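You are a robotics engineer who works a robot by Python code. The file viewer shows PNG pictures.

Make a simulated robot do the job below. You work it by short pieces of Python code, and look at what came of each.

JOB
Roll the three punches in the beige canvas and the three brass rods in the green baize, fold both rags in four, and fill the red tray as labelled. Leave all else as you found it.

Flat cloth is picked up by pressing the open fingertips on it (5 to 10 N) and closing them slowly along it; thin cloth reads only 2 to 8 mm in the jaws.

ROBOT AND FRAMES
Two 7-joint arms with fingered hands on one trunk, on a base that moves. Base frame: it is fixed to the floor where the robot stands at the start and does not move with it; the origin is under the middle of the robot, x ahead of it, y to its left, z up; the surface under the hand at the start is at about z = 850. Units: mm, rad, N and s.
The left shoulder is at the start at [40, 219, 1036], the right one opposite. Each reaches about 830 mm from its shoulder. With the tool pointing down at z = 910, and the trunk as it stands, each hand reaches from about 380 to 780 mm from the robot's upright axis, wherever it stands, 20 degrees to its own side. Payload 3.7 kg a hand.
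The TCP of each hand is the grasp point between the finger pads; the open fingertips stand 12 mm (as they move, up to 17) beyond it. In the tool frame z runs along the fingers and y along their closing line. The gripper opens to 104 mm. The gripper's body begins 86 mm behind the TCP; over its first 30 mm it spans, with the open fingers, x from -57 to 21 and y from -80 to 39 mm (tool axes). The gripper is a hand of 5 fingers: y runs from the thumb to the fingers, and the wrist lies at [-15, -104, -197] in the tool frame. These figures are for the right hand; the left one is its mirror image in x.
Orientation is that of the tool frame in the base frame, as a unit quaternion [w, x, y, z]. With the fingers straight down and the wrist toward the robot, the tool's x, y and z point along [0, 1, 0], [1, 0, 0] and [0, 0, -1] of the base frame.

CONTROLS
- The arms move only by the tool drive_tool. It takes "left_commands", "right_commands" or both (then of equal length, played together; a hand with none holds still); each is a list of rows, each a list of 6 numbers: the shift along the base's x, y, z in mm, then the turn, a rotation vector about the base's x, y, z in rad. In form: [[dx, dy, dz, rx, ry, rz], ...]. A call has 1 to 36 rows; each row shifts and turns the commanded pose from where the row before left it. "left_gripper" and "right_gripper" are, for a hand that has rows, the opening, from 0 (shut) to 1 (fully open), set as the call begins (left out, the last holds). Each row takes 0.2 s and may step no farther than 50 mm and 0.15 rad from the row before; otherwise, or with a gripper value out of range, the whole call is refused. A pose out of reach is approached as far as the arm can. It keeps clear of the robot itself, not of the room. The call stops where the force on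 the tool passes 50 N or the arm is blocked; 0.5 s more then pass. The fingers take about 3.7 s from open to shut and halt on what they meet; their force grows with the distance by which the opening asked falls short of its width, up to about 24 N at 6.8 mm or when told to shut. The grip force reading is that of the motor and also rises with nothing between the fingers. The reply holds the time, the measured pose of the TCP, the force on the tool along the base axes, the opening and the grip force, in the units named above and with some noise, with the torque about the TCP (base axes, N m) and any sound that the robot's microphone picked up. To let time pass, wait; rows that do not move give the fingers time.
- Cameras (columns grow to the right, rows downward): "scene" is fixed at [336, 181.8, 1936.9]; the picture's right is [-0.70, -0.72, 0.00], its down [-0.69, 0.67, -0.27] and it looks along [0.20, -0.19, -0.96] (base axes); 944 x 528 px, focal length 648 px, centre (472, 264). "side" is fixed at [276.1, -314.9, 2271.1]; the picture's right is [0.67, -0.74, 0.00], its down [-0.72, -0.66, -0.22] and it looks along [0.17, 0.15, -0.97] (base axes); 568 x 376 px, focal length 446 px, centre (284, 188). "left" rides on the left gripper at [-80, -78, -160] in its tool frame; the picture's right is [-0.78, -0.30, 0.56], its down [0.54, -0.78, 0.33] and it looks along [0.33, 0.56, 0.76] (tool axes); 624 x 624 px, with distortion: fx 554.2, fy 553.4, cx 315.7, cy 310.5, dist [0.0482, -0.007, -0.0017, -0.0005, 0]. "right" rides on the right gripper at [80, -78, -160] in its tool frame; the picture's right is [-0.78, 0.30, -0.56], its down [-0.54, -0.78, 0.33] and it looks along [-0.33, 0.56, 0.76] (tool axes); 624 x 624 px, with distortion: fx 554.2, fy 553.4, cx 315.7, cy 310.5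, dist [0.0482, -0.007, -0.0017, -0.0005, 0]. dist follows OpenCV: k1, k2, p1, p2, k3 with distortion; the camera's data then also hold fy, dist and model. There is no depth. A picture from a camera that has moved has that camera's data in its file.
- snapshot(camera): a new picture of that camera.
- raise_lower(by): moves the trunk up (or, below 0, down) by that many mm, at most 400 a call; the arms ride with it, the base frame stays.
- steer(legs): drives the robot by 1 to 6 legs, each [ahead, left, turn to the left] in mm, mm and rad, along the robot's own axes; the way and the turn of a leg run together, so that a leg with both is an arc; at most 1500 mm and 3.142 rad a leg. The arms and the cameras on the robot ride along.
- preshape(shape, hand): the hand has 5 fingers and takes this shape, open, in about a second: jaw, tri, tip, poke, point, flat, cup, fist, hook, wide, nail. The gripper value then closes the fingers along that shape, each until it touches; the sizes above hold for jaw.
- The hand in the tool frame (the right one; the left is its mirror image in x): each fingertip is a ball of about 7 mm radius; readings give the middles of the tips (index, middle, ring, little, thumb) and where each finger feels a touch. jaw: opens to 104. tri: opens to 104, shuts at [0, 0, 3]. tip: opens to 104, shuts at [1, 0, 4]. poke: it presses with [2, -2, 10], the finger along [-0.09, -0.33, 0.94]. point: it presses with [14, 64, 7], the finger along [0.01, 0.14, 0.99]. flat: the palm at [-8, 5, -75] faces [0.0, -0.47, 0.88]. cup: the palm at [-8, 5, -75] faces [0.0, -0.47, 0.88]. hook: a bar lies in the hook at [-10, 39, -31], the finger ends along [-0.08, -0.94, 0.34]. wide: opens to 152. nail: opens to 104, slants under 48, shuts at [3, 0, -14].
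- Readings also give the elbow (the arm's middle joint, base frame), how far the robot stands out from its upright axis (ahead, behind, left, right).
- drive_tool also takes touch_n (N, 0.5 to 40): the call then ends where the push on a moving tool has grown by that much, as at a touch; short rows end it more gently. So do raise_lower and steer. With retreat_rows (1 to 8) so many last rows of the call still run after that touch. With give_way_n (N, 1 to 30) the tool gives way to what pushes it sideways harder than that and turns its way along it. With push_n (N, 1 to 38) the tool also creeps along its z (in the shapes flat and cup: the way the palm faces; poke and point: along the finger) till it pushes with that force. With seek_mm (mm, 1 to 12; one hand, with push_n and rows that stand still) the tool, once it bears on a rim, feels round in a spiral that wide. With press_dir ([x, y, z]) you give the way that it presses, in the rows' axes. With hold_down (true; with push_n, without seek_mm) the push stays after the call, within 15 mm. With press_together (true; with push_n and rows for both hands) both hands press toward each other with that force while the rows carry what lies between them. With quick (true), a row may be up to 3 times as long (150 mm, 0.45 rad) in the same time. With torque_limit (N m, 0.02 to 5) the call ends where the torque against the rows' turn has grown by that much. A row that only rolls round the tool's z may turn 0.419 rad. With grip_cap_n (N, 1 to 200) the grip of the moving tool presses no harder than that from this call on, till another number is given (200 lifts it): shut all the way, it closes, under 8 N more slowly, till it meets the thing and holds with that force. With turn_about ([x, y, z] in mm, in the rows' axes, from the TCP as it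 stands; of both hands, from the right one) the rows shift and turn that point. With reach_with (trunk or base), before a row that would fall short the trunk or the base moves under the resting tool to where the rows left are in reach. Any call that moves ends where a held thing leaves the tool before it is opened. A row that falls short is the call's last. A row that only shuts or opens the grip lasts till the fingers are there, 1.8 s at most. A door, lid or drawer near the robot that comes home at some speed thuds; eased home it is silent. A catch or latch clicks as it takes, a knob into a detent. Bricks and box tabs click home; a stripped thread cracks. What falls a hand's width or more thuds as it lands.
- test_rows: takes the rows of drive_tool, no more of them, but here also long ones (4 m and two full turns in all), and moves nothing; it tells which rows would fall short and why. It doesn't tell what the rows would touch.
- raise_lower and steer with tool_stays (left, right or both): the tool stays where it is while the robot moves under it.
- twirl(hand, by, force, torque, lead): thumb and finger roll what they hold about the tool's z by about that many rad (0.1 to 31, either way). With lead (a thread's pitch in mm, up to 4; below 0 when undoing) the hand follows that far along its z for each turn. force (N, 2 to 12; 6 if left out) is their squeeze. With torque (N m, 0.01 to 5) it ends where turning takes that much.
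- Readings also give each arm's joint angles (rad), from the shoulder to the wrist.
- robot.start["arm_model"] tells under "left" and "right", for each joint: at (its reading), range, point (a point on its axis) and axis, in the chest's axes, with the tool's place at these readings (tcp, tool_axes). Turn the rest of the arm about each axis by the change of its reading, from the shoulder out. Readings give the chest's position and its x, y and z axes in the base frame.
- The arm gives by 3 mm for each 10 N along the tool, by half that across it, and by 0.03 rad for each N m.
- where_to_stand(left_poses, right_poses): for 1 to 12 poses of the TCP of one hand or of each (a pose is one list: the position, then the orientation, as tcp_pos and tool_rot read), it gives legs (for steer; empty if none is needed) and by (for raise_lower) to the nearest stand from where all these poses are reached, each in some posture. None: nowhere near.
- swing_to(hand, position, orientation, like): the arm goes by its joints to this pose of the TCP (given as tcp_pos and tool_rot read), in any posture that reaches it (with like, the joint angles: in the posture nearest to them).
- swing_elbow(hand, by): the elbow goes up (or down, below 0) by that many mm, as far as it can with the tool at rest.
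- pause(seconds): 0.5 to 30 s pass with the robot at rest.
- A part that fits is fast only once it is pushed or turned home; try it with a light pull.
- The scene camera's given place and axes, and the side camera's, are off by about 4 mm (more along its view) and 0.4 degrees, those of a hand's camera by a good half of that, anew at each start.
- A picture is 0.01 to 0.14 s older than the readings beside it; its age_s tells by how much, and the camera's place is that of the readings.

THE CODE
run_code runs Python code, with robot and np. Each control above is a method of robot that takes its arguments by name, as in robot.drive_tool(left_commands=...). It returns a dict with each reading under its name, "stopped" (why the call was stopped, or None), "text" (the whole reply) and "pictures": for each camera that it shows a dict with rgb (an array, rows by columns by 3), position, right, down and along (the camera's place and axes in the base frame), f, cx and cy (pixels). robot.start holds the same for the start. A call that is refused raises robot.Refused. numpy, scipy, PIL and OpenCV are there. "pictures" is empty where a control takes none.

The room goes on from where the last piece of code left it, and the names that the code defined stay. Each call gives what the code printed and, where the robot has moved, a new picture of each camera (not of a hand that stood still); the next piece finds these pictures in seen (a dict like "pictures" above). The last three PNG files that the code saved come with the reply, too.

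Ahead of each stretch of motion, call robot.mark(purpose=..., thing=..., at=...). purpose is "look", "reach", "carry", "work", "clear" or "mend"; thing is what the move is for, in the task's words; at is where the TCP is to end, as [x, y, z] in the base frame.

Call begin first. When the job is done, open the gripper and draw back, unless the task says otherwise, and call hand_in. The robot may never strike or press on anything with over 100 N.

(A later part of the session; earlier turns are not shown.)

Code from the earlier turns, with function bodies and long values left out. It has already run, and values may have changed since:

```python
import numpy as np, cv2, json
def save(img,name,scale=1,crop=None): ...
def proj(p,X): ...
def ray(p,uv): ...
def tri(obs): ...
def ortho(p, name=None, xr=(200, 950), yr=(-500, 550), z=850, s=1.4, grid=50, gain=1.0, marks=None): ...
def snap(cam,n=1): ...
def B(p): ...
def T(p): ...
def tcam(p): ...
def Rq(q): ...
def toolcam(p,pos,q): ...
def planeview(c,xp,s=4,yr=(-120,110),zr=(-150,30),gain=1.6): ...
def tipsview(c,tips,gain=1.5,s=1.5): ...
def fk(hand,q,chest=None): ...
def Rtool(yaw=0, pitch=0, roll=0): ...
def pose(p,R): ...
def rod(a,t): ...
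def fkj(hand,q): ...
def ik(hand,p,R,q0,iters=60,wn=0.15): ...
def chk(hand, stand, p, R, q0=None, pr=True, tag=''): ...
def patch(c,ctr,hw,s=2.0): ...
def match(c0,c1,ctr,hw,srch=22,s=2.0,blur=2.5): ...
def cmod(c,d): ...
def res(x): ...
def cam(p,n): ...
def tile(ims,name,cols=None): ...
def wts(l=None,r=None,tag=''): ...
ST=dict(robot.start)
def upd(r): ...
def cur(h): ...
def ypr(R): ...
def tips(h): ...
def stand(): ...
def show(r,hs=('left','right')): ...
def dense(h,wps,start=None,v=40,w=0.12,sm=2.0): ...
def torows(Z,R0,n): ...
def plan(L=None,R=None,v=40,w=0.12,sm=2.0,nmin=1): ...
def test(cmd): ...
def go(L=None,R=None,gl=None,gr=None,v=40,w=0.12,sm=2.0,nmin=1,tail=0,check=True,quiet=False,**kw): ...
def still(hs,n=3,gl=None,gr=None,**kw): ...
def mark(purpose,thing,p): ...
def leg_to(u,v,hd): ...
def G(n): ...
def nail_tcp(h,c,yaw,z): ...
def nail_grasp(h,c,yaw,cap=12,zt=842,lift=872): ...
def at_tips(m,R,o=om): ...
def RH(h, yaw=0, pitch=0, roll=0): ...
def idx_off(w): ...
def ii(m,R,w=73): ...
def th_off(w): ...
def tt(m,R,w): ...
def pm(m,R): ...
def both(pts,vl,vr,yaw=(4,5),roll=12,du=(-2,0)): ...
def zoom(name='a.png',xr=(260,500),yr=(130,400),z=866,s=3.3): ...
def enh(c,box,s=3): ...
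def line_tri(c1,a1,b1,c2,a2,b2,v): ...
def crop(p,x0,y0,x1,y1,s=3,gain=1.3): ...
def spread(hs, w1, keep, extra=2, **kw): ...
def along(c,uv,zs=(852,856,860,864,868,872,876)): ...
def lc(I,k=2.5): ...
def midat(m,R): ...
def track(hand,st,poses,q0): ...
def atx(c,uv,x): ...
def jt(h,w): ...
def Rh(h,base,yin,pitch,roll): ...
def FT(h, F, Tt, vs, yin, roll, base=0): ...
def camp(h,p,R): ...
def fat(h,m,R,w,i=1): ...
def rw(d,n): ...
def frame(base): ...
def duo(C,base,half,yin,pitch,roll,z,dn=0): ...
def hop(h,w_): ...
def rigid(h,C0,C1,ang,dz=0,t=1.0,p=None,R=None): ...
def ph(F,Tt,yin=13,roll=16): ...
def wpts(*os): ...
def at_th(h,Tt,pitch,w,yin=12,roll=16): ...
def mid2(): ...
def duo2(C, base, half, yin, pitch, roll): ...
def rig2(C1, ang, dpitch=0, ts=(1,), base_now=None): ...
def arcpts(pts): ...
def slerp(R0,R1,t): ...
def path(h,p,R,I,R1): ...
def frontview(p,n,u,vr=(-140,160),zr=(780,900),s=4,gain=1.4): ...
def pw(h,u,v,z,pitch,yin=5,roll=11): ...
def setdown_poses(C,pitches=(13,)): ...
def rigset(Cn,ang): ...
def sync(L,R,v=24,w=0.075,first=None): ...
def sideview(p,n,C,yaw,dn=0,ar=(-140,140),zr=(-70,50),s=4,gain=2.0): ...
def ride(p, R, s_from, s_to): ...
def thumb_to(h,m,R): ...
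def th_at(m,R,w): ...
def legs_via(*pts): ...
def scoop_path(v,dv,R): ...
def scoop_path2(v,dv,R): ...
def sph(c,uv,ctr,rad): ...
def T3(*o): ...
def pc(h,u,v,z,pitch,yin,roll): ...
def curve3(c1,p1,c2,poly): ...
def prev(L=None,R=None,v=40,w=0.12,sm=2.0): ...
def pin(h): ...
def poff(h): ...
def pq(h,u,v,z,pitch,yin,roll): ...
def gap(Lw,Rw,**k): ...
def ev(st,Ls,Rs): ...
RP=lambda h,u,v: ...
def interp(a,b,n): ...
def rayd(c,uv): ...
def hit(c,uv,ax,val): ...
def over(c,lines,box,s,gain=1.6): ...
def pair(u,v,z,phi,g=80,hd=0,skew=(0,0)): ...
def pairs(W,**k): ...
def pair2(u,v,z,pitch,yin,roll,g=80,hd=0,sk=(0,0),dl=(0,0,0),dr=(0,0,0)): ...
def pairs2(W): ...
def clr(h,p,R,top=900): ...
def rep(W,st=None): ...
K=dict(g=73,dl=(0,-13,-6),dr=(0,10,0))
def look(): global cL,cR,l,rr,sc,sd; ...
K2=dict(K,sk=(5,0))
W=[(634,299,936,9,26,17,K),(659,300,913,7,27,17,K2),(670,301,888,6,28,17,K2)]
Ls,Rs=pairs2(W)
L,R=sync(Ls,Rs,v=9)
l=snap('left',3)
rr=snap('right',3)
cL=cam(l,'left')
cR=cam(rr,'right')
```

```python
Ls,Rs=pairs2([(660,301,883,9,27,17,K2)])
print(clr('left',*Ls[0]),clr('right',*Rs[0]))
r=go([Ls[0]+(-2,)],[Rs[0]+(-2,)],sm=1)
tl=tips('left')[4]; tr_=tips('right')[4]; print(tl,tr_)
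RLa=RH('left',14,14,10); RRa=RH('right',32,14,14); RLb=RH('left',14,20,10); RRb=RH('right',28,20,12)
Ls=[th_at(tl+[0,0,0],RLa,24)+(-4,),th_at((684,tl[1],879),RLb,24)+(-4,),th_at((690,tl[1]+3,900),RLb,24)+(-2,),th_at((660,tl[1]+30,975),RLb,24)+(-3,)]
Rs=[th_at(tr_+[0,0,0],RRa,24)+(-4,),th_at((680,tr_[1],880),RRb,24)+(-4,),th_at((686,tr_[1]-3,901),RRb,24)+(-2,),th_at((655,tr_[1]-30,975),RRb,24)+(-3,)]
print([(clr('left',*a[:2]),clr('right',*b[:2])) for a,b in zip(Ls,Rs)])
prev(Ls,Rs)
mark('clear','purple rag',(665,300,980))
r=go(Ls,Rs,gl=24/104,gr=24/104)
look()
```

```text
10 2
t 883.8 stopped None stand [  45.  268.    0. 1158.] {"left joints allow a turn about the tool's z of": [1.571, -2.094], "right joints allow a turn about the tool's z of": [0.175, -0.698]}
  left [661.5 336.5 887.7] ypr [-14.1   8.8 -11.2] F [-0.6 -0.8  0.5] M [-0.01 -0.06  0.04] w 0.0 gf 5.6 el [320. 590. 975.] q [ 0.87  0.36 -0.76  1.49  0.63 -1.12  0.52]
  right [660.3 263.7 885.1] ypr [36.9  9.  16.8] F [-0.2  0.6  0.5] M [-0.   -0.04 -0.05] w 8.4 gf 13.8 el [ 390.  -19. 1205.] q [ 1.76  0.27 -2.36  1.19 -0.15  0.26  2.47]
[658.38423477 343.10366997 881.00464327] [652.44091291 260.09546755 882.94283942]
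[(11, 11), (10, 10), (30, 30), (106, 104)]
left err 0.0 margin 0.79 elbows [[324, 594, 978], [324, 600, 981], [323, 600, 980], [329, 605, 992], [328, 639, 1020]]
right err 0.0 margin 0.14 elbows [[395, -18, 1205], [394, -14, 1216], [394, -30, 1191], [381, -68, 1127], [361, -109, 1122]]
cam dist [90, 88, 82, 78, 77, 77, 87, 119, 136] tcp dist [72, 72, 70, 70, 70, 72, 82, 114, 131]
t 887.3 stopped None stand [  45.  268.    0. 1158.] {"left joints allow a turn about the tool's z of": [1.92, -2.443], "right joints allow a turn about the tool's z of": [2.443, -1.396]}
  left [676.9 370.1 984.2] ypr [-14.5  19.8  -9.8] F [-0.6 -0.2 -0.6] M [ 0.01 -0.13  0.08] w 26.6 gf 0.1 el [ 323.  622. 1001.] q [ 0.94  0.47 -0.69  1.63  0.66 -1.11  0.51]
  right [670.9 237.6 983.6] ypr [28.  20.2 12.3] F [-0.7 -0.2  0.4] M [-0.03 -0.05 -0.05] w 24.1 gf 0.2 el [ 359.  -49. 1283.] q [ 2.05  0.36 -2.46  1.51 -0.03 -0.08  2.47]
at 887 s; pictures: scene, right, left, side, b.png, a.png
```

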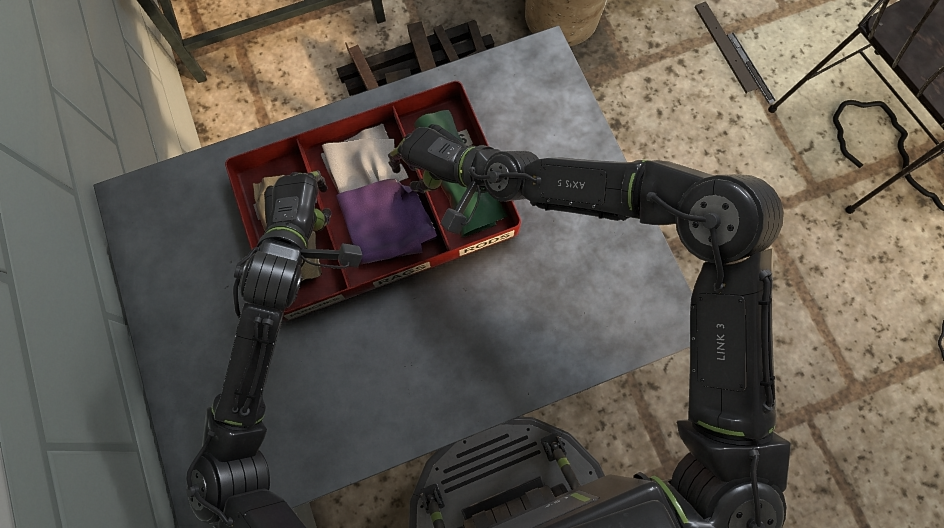

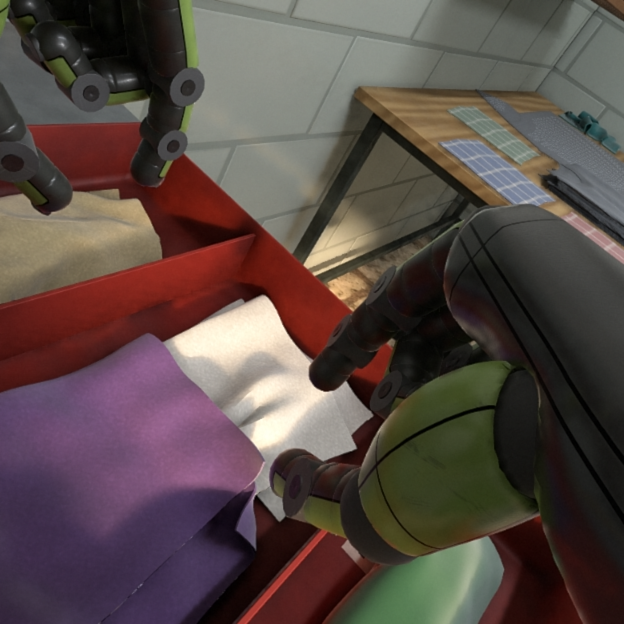

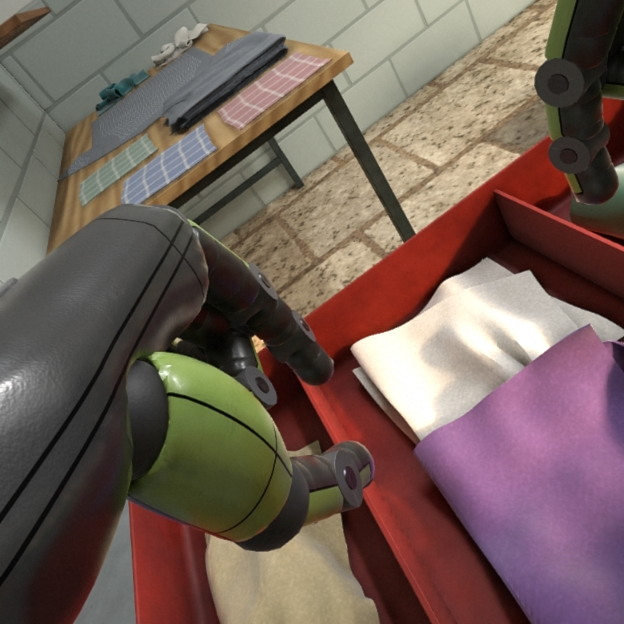

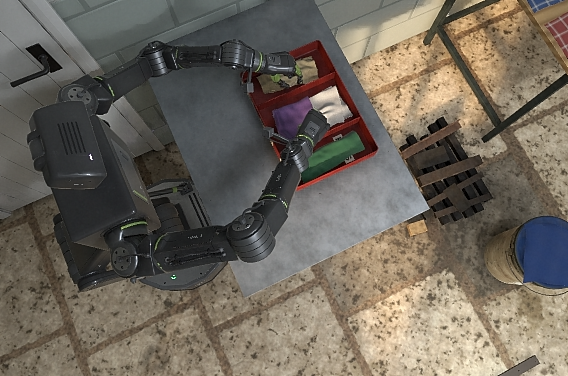

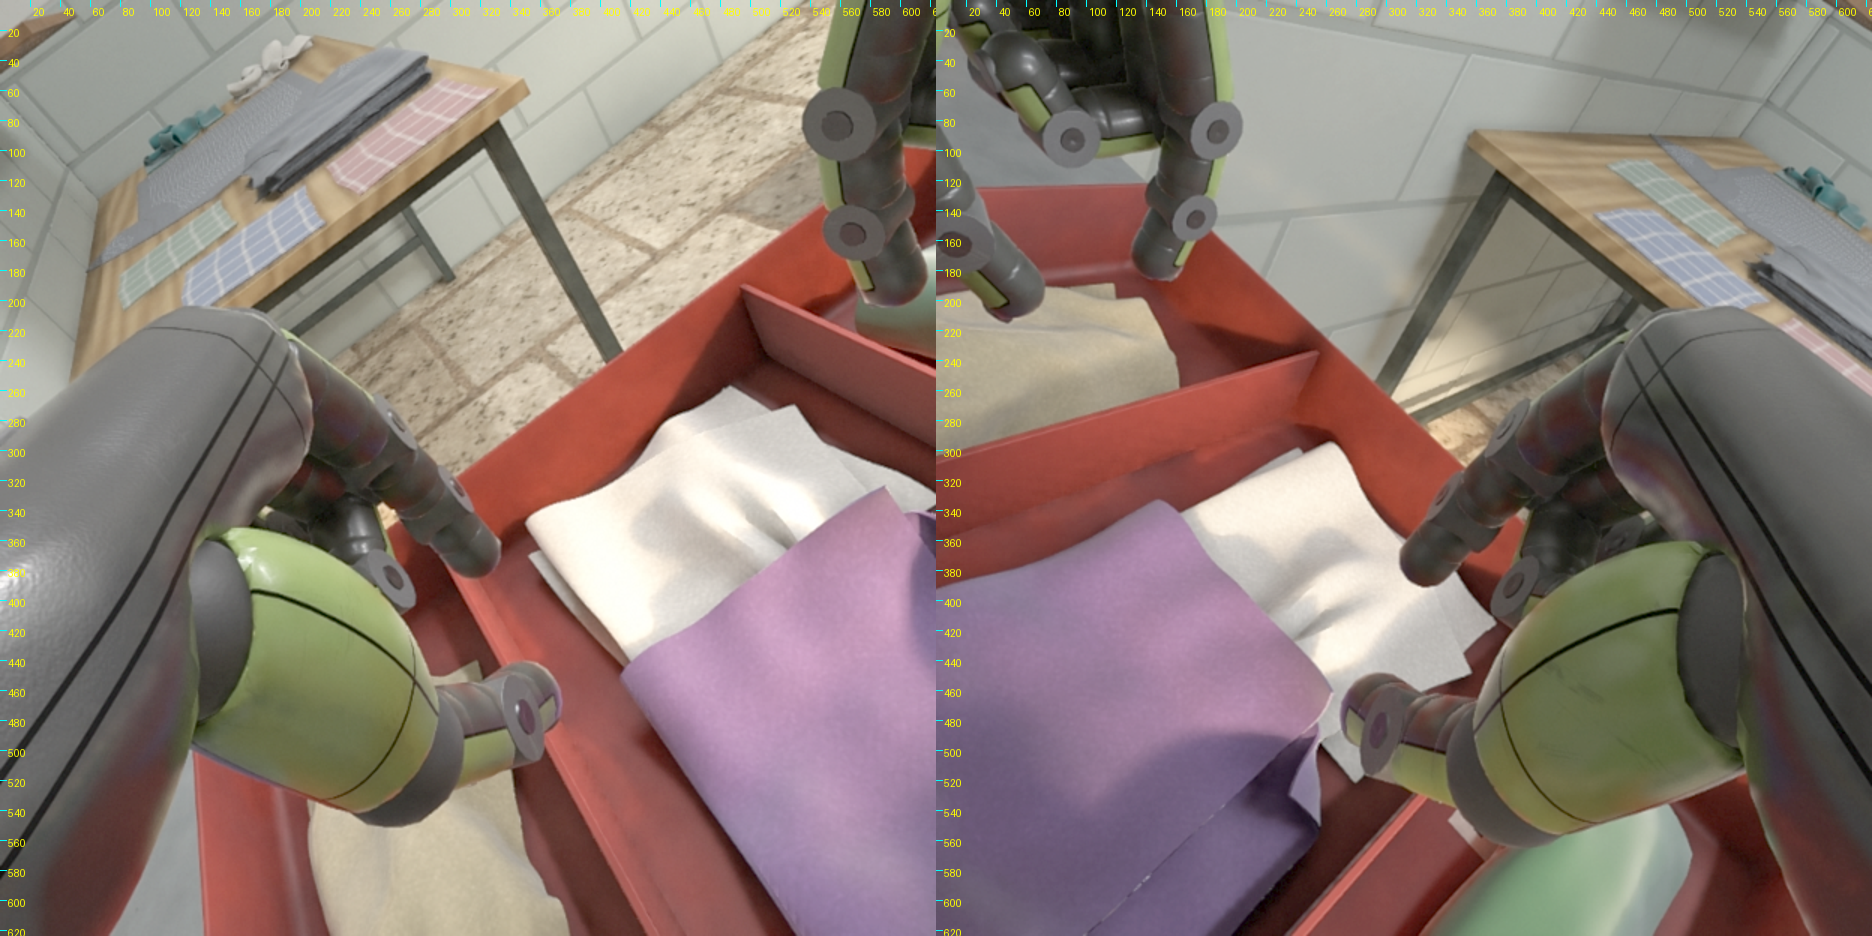

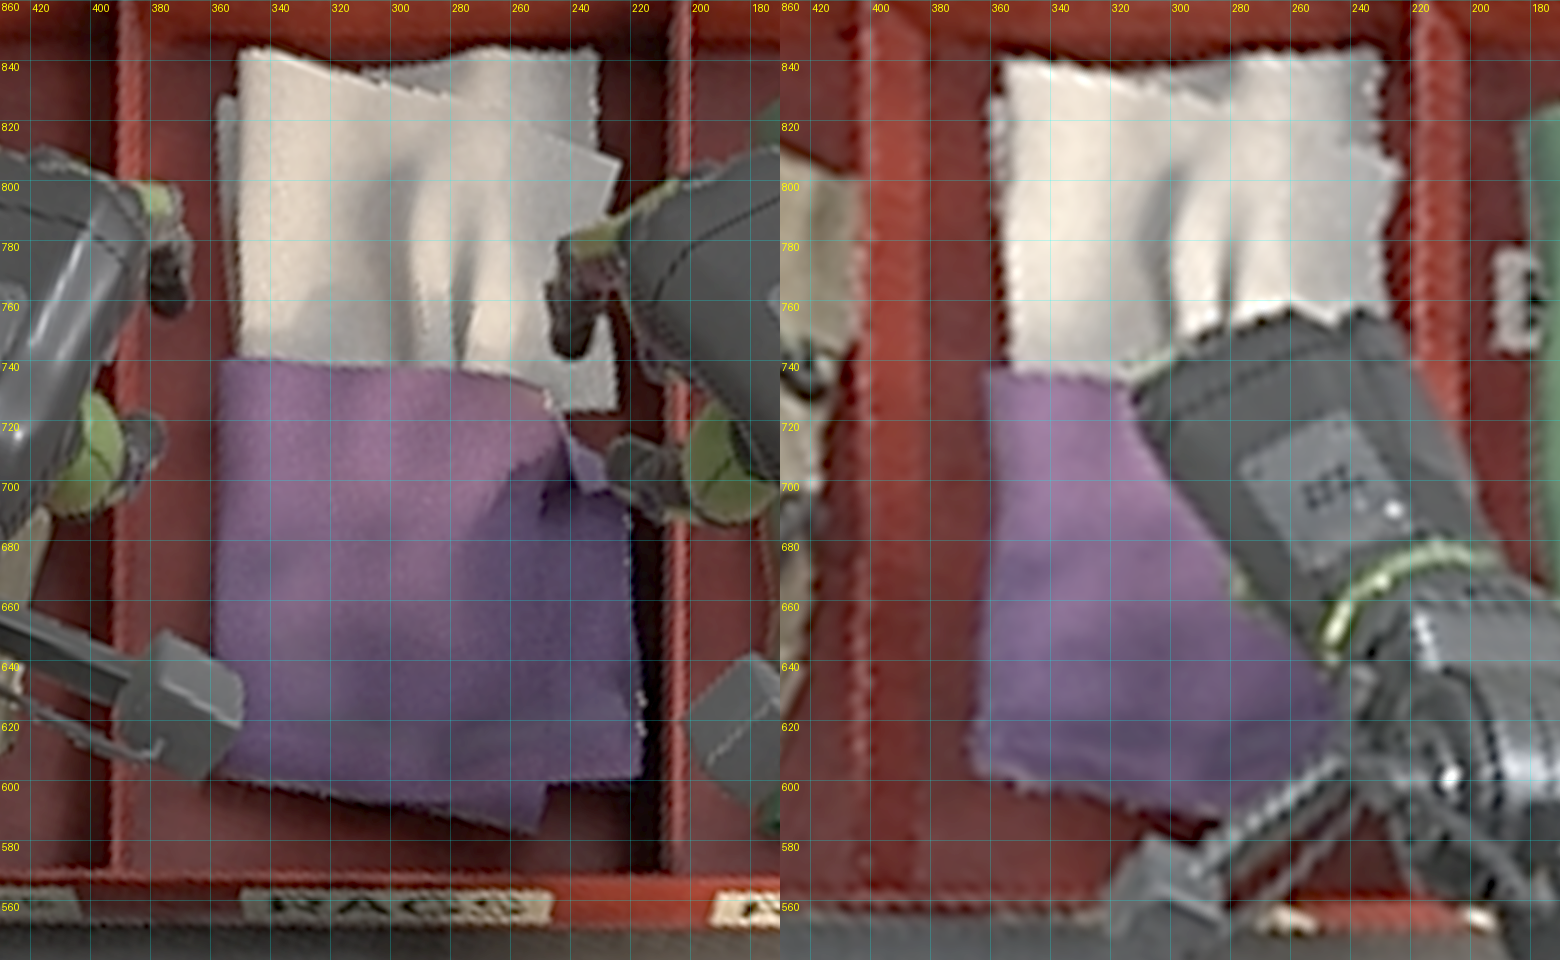

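```python
l=snap('left',3);rr=snap('right',3); cL=cam(l,'left');cR=cam(rr,'right'); sc=cam(snap('scene',4),'scene')
tile([crop(l,330,230,624,624,2.4,1.5),crop(rr,0,270,400,624,2.4,1.7)],'b.png',2)
print('fold corner',T3((cL,(418,444)),(cR,(150,334))))
print('L4 corner',T3((cL,(589,325)),(cR,(264,461))))
print('L3 corner',T3((cL,(603,343)),(cR,(254,489))))
print('white top corner',T3((cL,(530,270)),(cR,(357,449))))
print('white low corner',T3((cL,(486,258)),(cR,(372,415))))
print('white fold corner',T3((cL,(351,348)),(cR,(264,295))))
print('divider',hit(cL,(494,191),0,845),hit(cR,(254,235),0,845))
def tipspose(h,mid,yin,pitch=0,roll=0):
    R=RH(h,yin,pitch,roll); return (np.array(mid,float)-R@np.array([0,0,2.0]),R)
qL=np.array(ST['left_joint angles']); qR=np.array(ST['right_joint angles'])
for yin in (90,80):
    W=[tipspose('right',(655,270,950),55,8,6),tipspose('right',(645,303,900),yin),tipspose('right',(645,303,874),yin),tipspose('right',(610,303,874),yin)]
    tr=track('right',stand(),W,qR); print(yin,[(round(t[0],1),round(t[1],2),np.round(t[2]).tolist()) for t in tr],np.round(tr[-1][3],2))
for P in [pc('left',670,430,1020,20,20,5),pc('left',690,440,1010,15,25,0),pc('left',700,450,1030,15,20,0)]:
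    t=track('left',stand(),[P],qL)[0]; print(np.round(t[2]),round(t[1],2),np.round(camp('left',*P)))
```

```text
fold corner (array([732., 351., 874.]), [array([-2.2, -3.2]), array([-2.8,  2.2])])
L4 corner (array([717., 248., 889.]), [array([-3.7, -4.4]), array([-4.1,  3.7])])
L3 corner (array([718., 243., 867.]), [array([-2.4, -2.7]), array([-2.6,  2.4])])
white top corner (array([810., 219., 852.]), [array([-3., -4.]), array([-3.7,  3.5])])
white low corner (array([847., 229., 852.]), [array([-2.6, -3.6]), array([-3.2,  3. ])])
white fold corner (array([840., 347., 867.]), [array([-2.7, -4. ]), array([-3.4,  3.1])])
divider [845.  204.6 893.2] [845.  379.1 901.4]
90 [(np.float64(0.0), np.float64(0.36), [389.0, -23.0, 1230.0]), (np.float64(0.0), np.float64(0.43), [404.0, 59.0, 1137.0]), (np.float64(0.0), np.float64(0.42), [402.0, 65.0, 1114.0]), (np.float64(0.0), np.float64(0.58), [400.0, 14.0, 1114.0])] [ 1.43  0.18 -1.61  0.92 -1.1   1.03  2.14]
80 [(np.float64(0.0), np.float64(0.36), [389.0, -23.0, 1230.0]), (np.float64(0.0), np.float64(0.52), [405.0, 32.0, 1150.0]), (np.float64(0.0), np.float64(0.51), [403.0, 34.0, 1123.0]), (np.float64(0.0), np.float64(0.62), [400.0, -2.0, 1132.0])] [ 1.49  0.23 -1.74  1.06 -1.1   0.85  2.38]
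[ 316.  667. 1033.] 0.85 [ 525.  413. 1153.]
[ 333.  656. 1052.] 0.86 [ 551.  417. 1148.]
[ 340.  653. 1064.] 0.81 [ 563.  415. 1168.]
at 887 s; pictures: b.png
```

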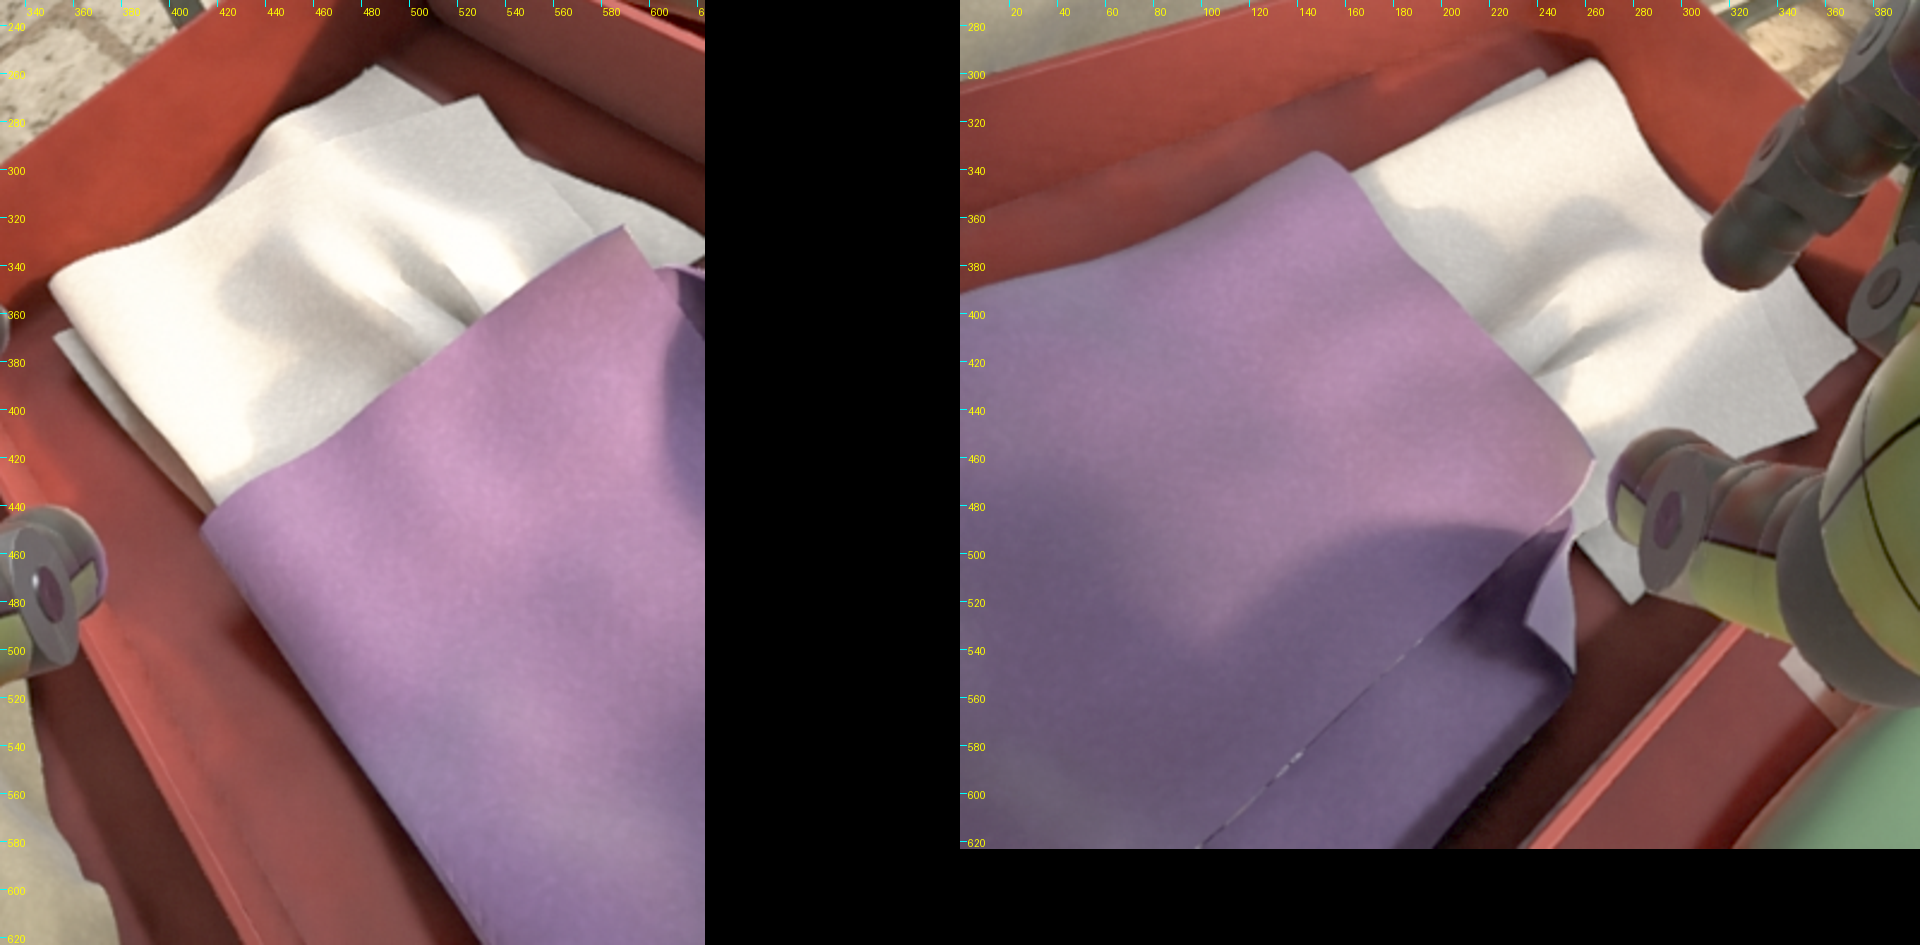

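```python
mark('mend','purple rag',(650,291,872))
Ls=[pc('left',700,445,1030,15,22,0)+(-5,),pc('left',700,445,1030,15,22,0)+(-6,)]
Rs=[tipspose('right',(662,258,965),55,12,7)+(-5,),tipspose('right',(650,291,897),90,2.5,0)+(-6,)]
prev(Ls,Rs)
r=go(Ls,Rs,gr=95/104)
print(tips('right').round(1))
look()
```

```text
left err 0.0 margin 0.87 elbows [[326, 626, 1004], [334, 645, 1038], [340, 660, 1076], [339, 665, 1085], [338, 669, 1092]]
right err 0.0 margin 0.12 elbows [[364, -61, 1270], [371, -40, 1273], [387, -43, 1211], [400, -5, 1149], [403, 49, 1121]]
cam dist [139, 150, 176, 202, 220, 226, 231, 235, 236] tcp dist [132, 140, 161, 184, 200, 202, 204, 208, 210]
t 891.1 stopped None stand [  45.  268.    0. 1158.] {"left joints allow a turn about the tool's z of": [1.222, -2.269], "right joints allow a turn about the tool's z of": [0.873, 0.0]}
  left [ 700.  444. 1034.] ypr [-21.7  15.5   0. ] F [-0.  -0.2 -0.6] M [ 0.   -0.05  0.04] w 26.6 gf 0.1 el [ 338.  643. 1055.] q [ 1.13  0.55 -0.69  1.47  0.87 -1.22  0.2 ]
  right [651.6 291.  899. ] ypr [89.8  2.4 -0.3] F [-0.1 -0.5  0.4] M [ 0.02 -0.03 -0.01] w 95.5 gf 0.1 el [ 401.   58. 1160.] q [ 1.6   0.03 -2.1   0.59 -0.41  1.05  1.79]
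[[651.1 342.7 897.1]
 [660.3 284.1 945.3]
 [676.4 282.3 953.7]
 [687.1 280.5 959.7]
 [650.9 237.1 893.1]]
at 891 s; pictures: scene, right, left, side, b.png, a.png
```

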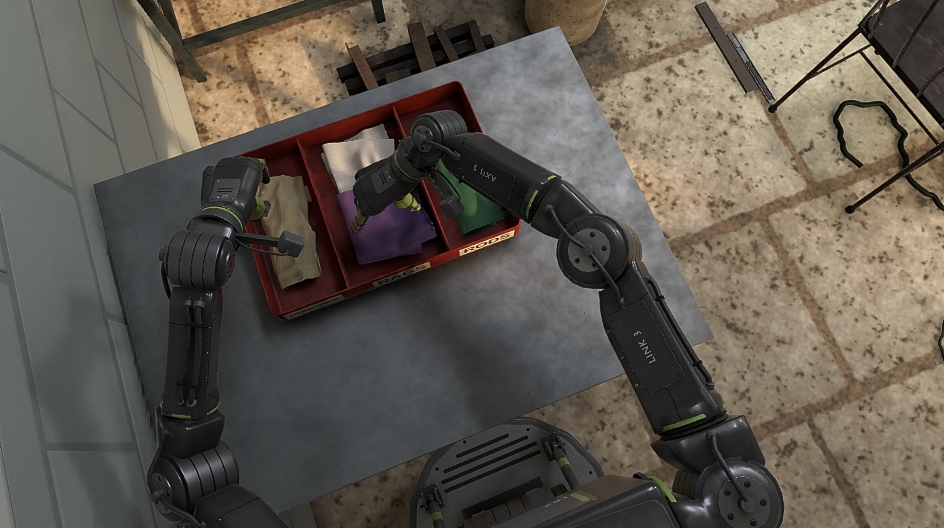

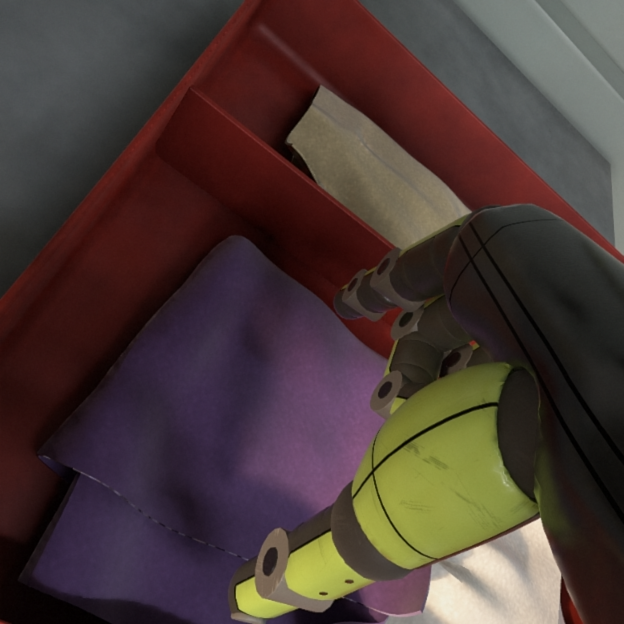

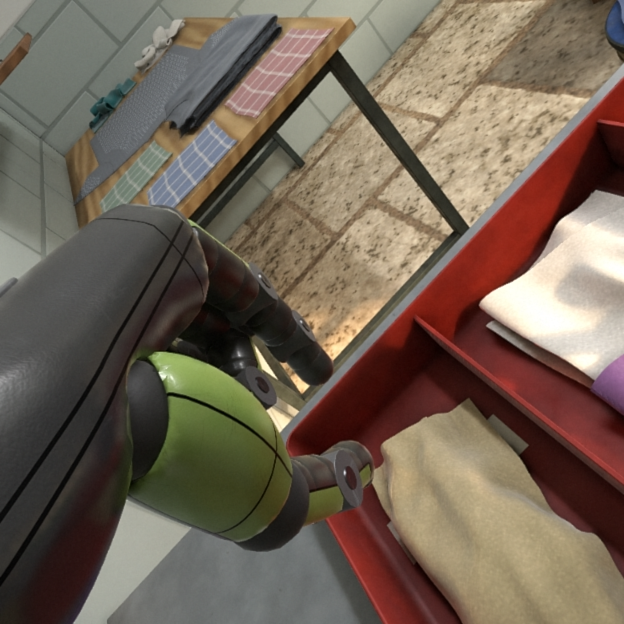

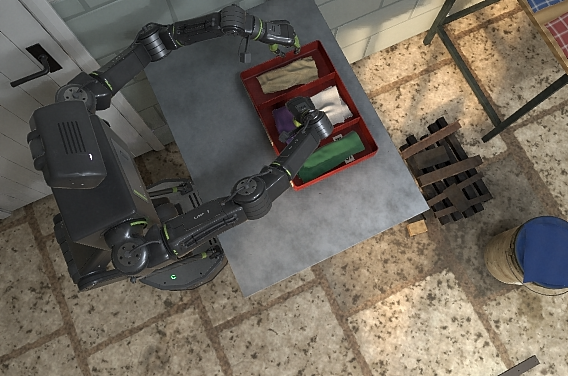

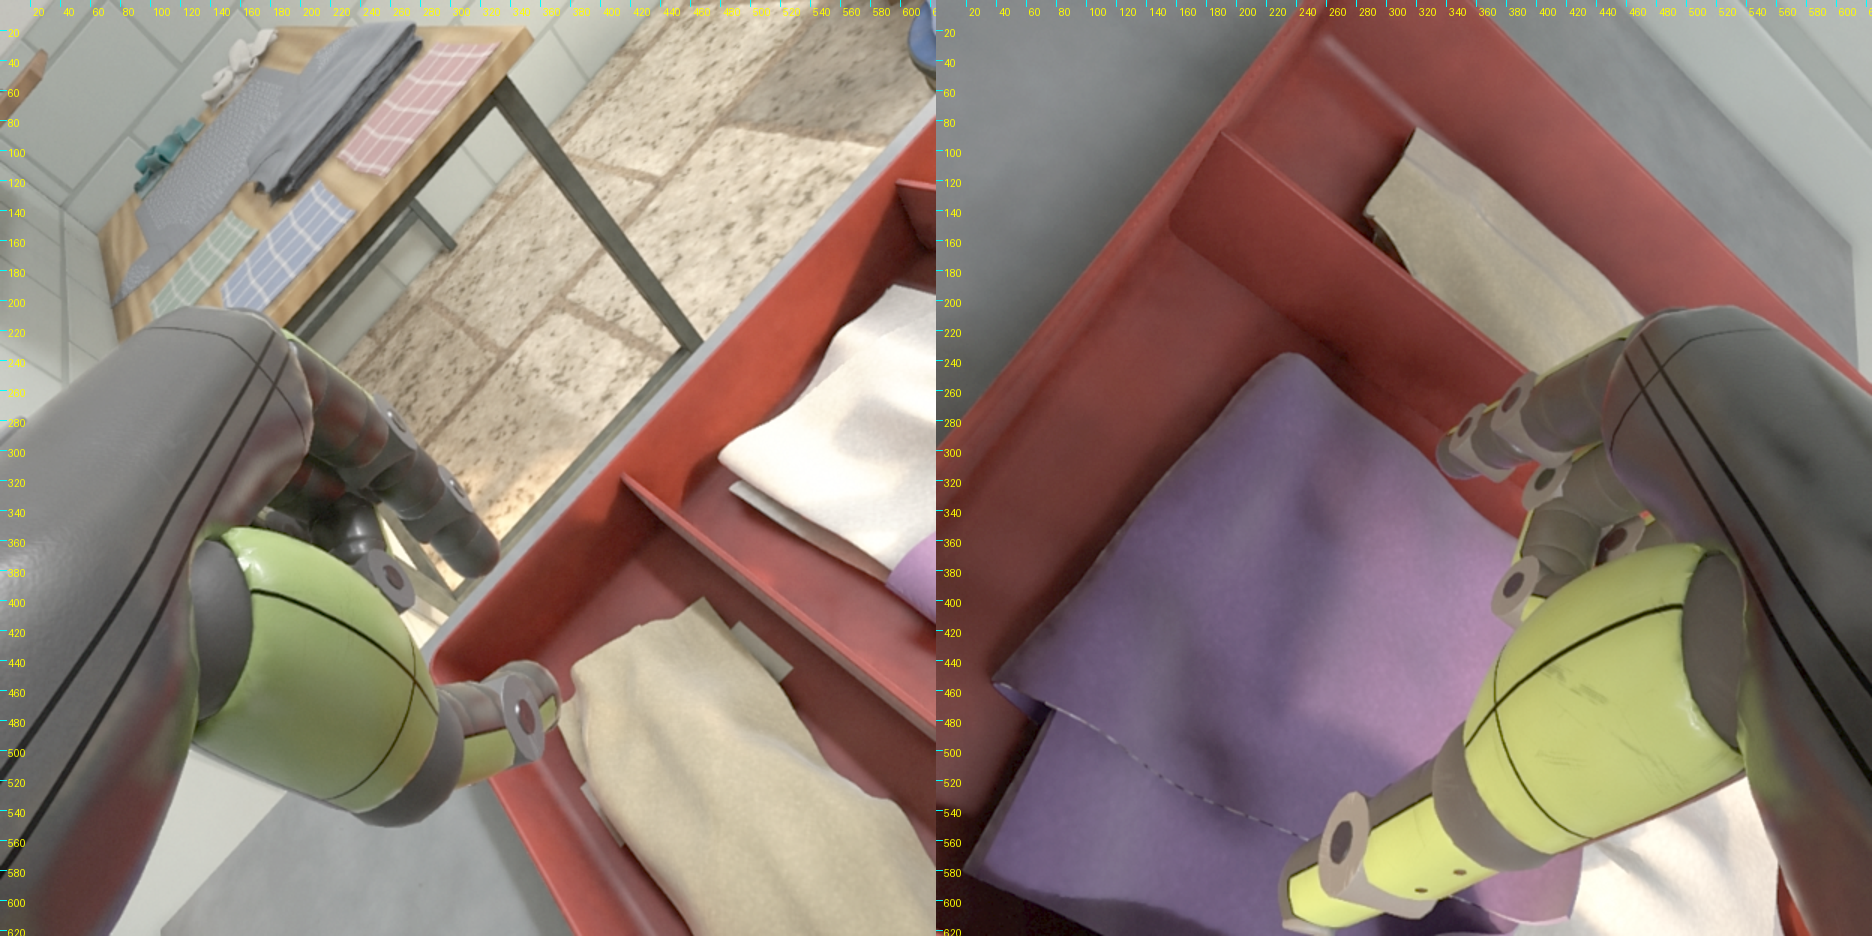

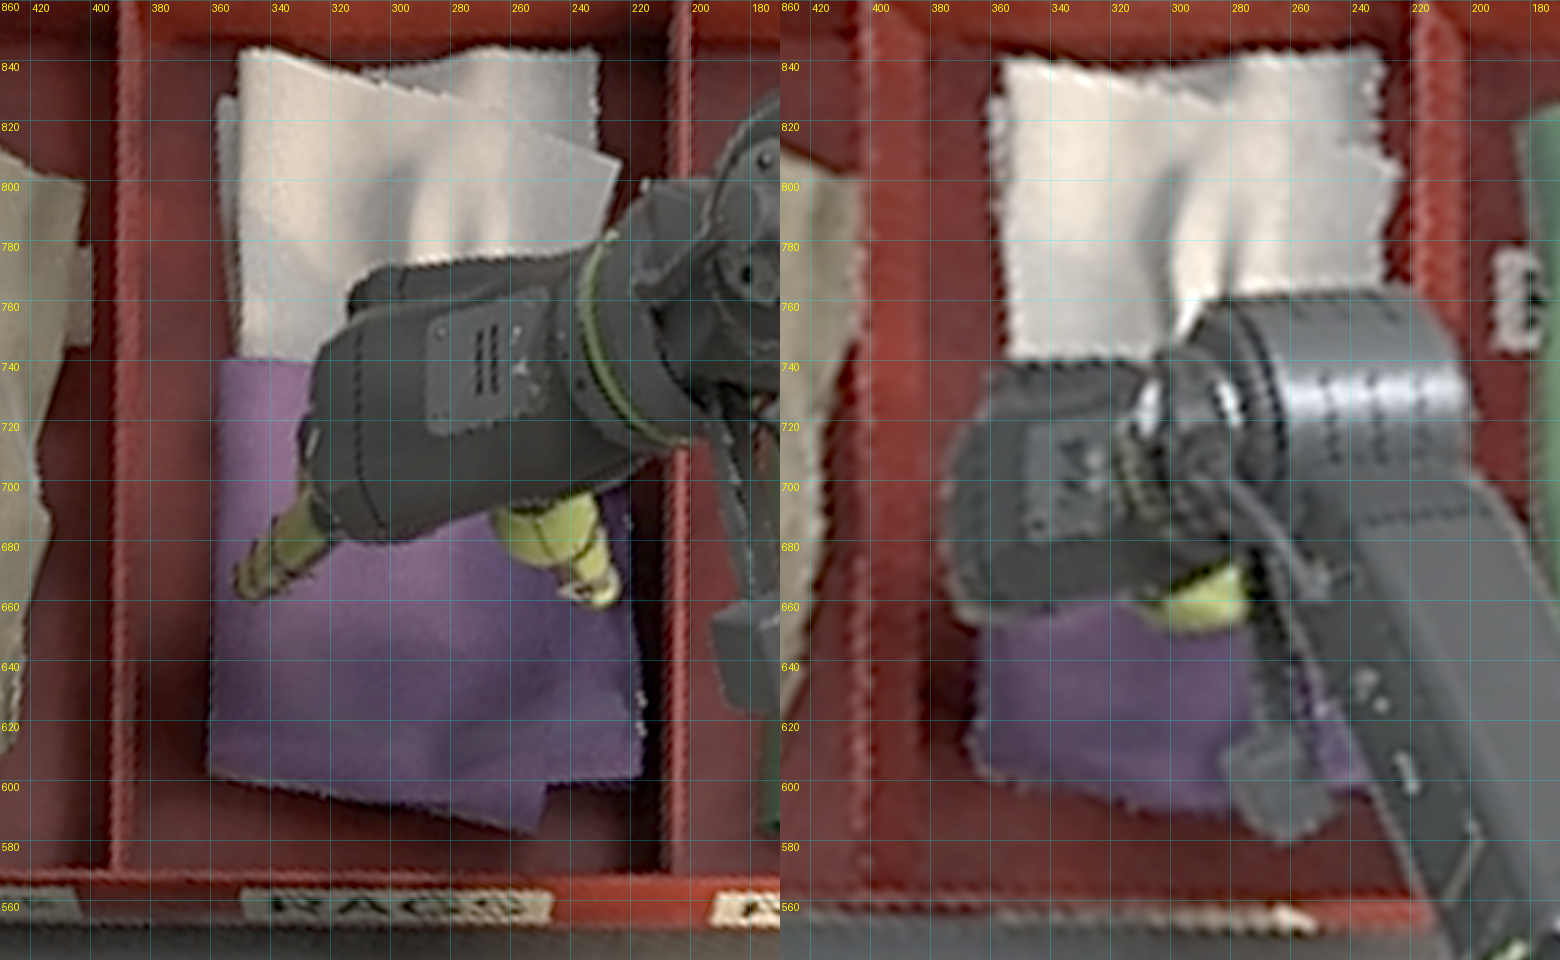

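```python
r=upd(robot.drive_tool(right_commands=rw((0,0,-20),4)+rw((0,0,-14),7),touch_n=1.5)); show(r,['right'])
print(tips('right')[[0,4]].round(1))
rr=snap('right',2); cRa=cam(rr,'right'); sca=cam(snap('scene',4),'scene')
tile([crop(rr,0,150,450,624,1.9,1.9),ortho(sca,None,xr=(550,800),yr=(190,400),z=864,s=3.6,grid=20,gain=1.7)],'b.png',2)
```

```text
t 893.9 stopped stopped in row 11 (right hand): the force on the tool changed by as much as was asked; the commanded pose now lies on the row's line, as far along as the tool got stand [  45.  268.    0. 1158.] {"right joints allow a turn about the tool's z of": [0.698, 0.0], 'stopped in row 11 (right hand)': "the force on the tool changed by as much as was asked; the commanded pose now lies on the row's line, as far along as the tool got"}
  right [650.9 291.2 868.6] ypr [89.8  2.3 -0.4] F [-0.7 -0.7  1.8] M [ 0.   -0.11 -0.07] w 95.5 gf 0.1 el [ 400.   65. 1139.] q [ 1.54  0.01 -2.09  0.53 -0.42  1.04  1.75]
[[650.5 344.9 866.9]
 [650.3 237.3 862.8]]
at 894 s; pictures: scene, right, side, b.png
```

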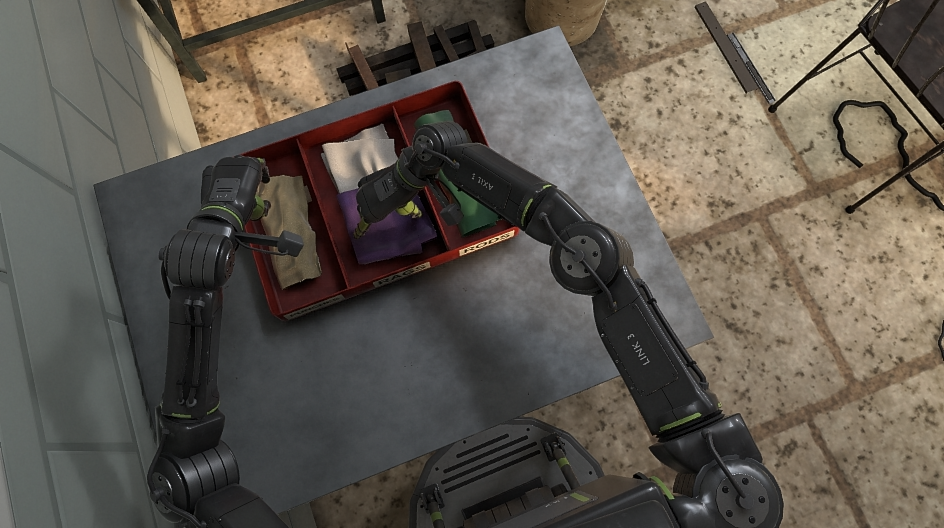

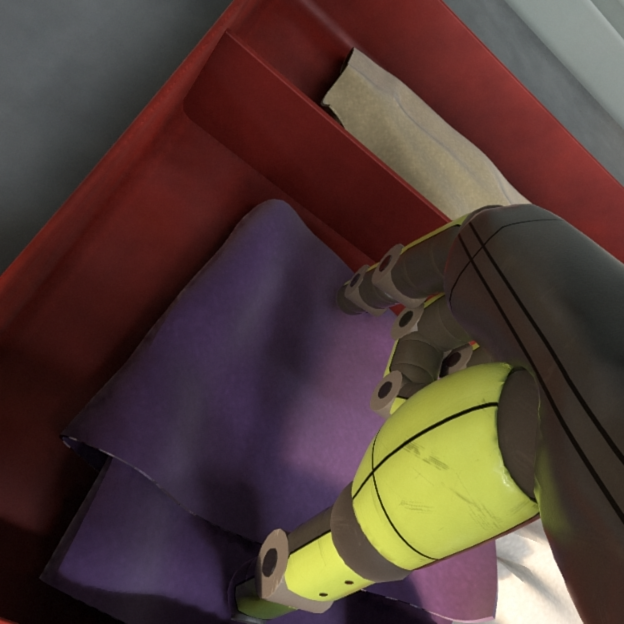

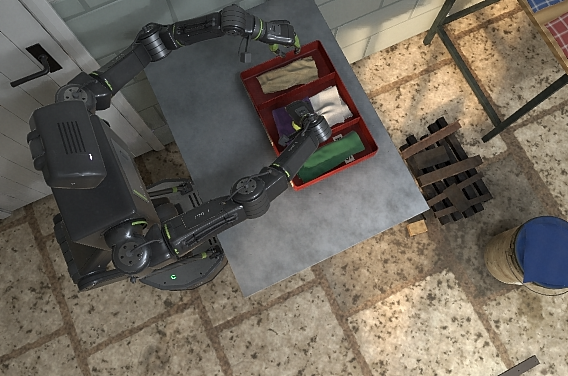

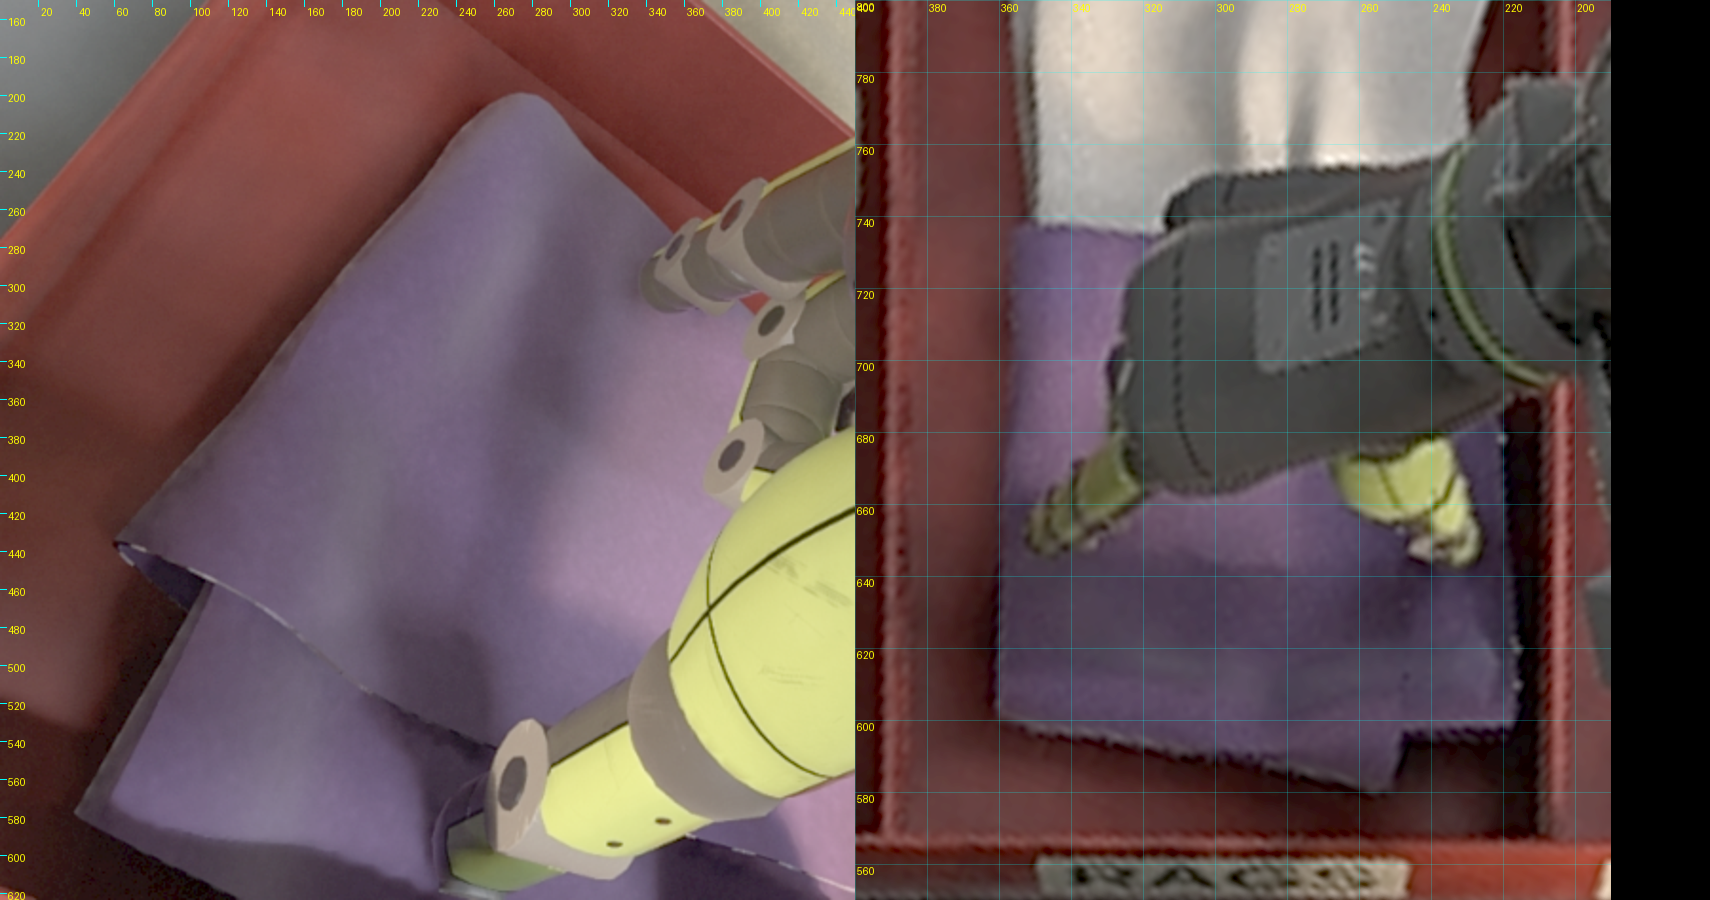

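```python
r=upd(robot.drive_tool(right_commands=rw((-16,0,0),4))); show(r,['right'])
print(tips('right')[[0,4]].round(1))
def look2():
    global rr,cR,sc,l,cL
    rr=snap('right',2); cR=cam(rr,'right'); sc=cam(snap('scene',4),'scene'); l=snap('left',2); cL=cam(l,'left')
    tile([crop(rr,0,150,450,624,1.9,1.9),ortho(sc,None,xr=(550,800),yr=(190,400),z=864,s=3.6,grid=20,gain=1.7)],'b.png',2)
look2()
```

```text
t 895.7 stopped None stand [  45.  268.    0. 1158.] {"right joints allow a turn about the tool's z of": [0.698, -0.175]}
  right [634.5 291.2 868.8] ypr [89.8  2.4 -0.3] F [-0.5 -0.6  1.2] M [-0.02 -0.08 -0.05] w 95.5 gf 0.1 el [ 401.   41. 1154.] q [ 1.59  0.09 -2.11  0.74 -0.43  0.94  1.8 ]
[[634.1 345.7 867.5]
 [633.9 237.3 862.9]]
at 896 s; pictures: scene, right, side, b.png
```

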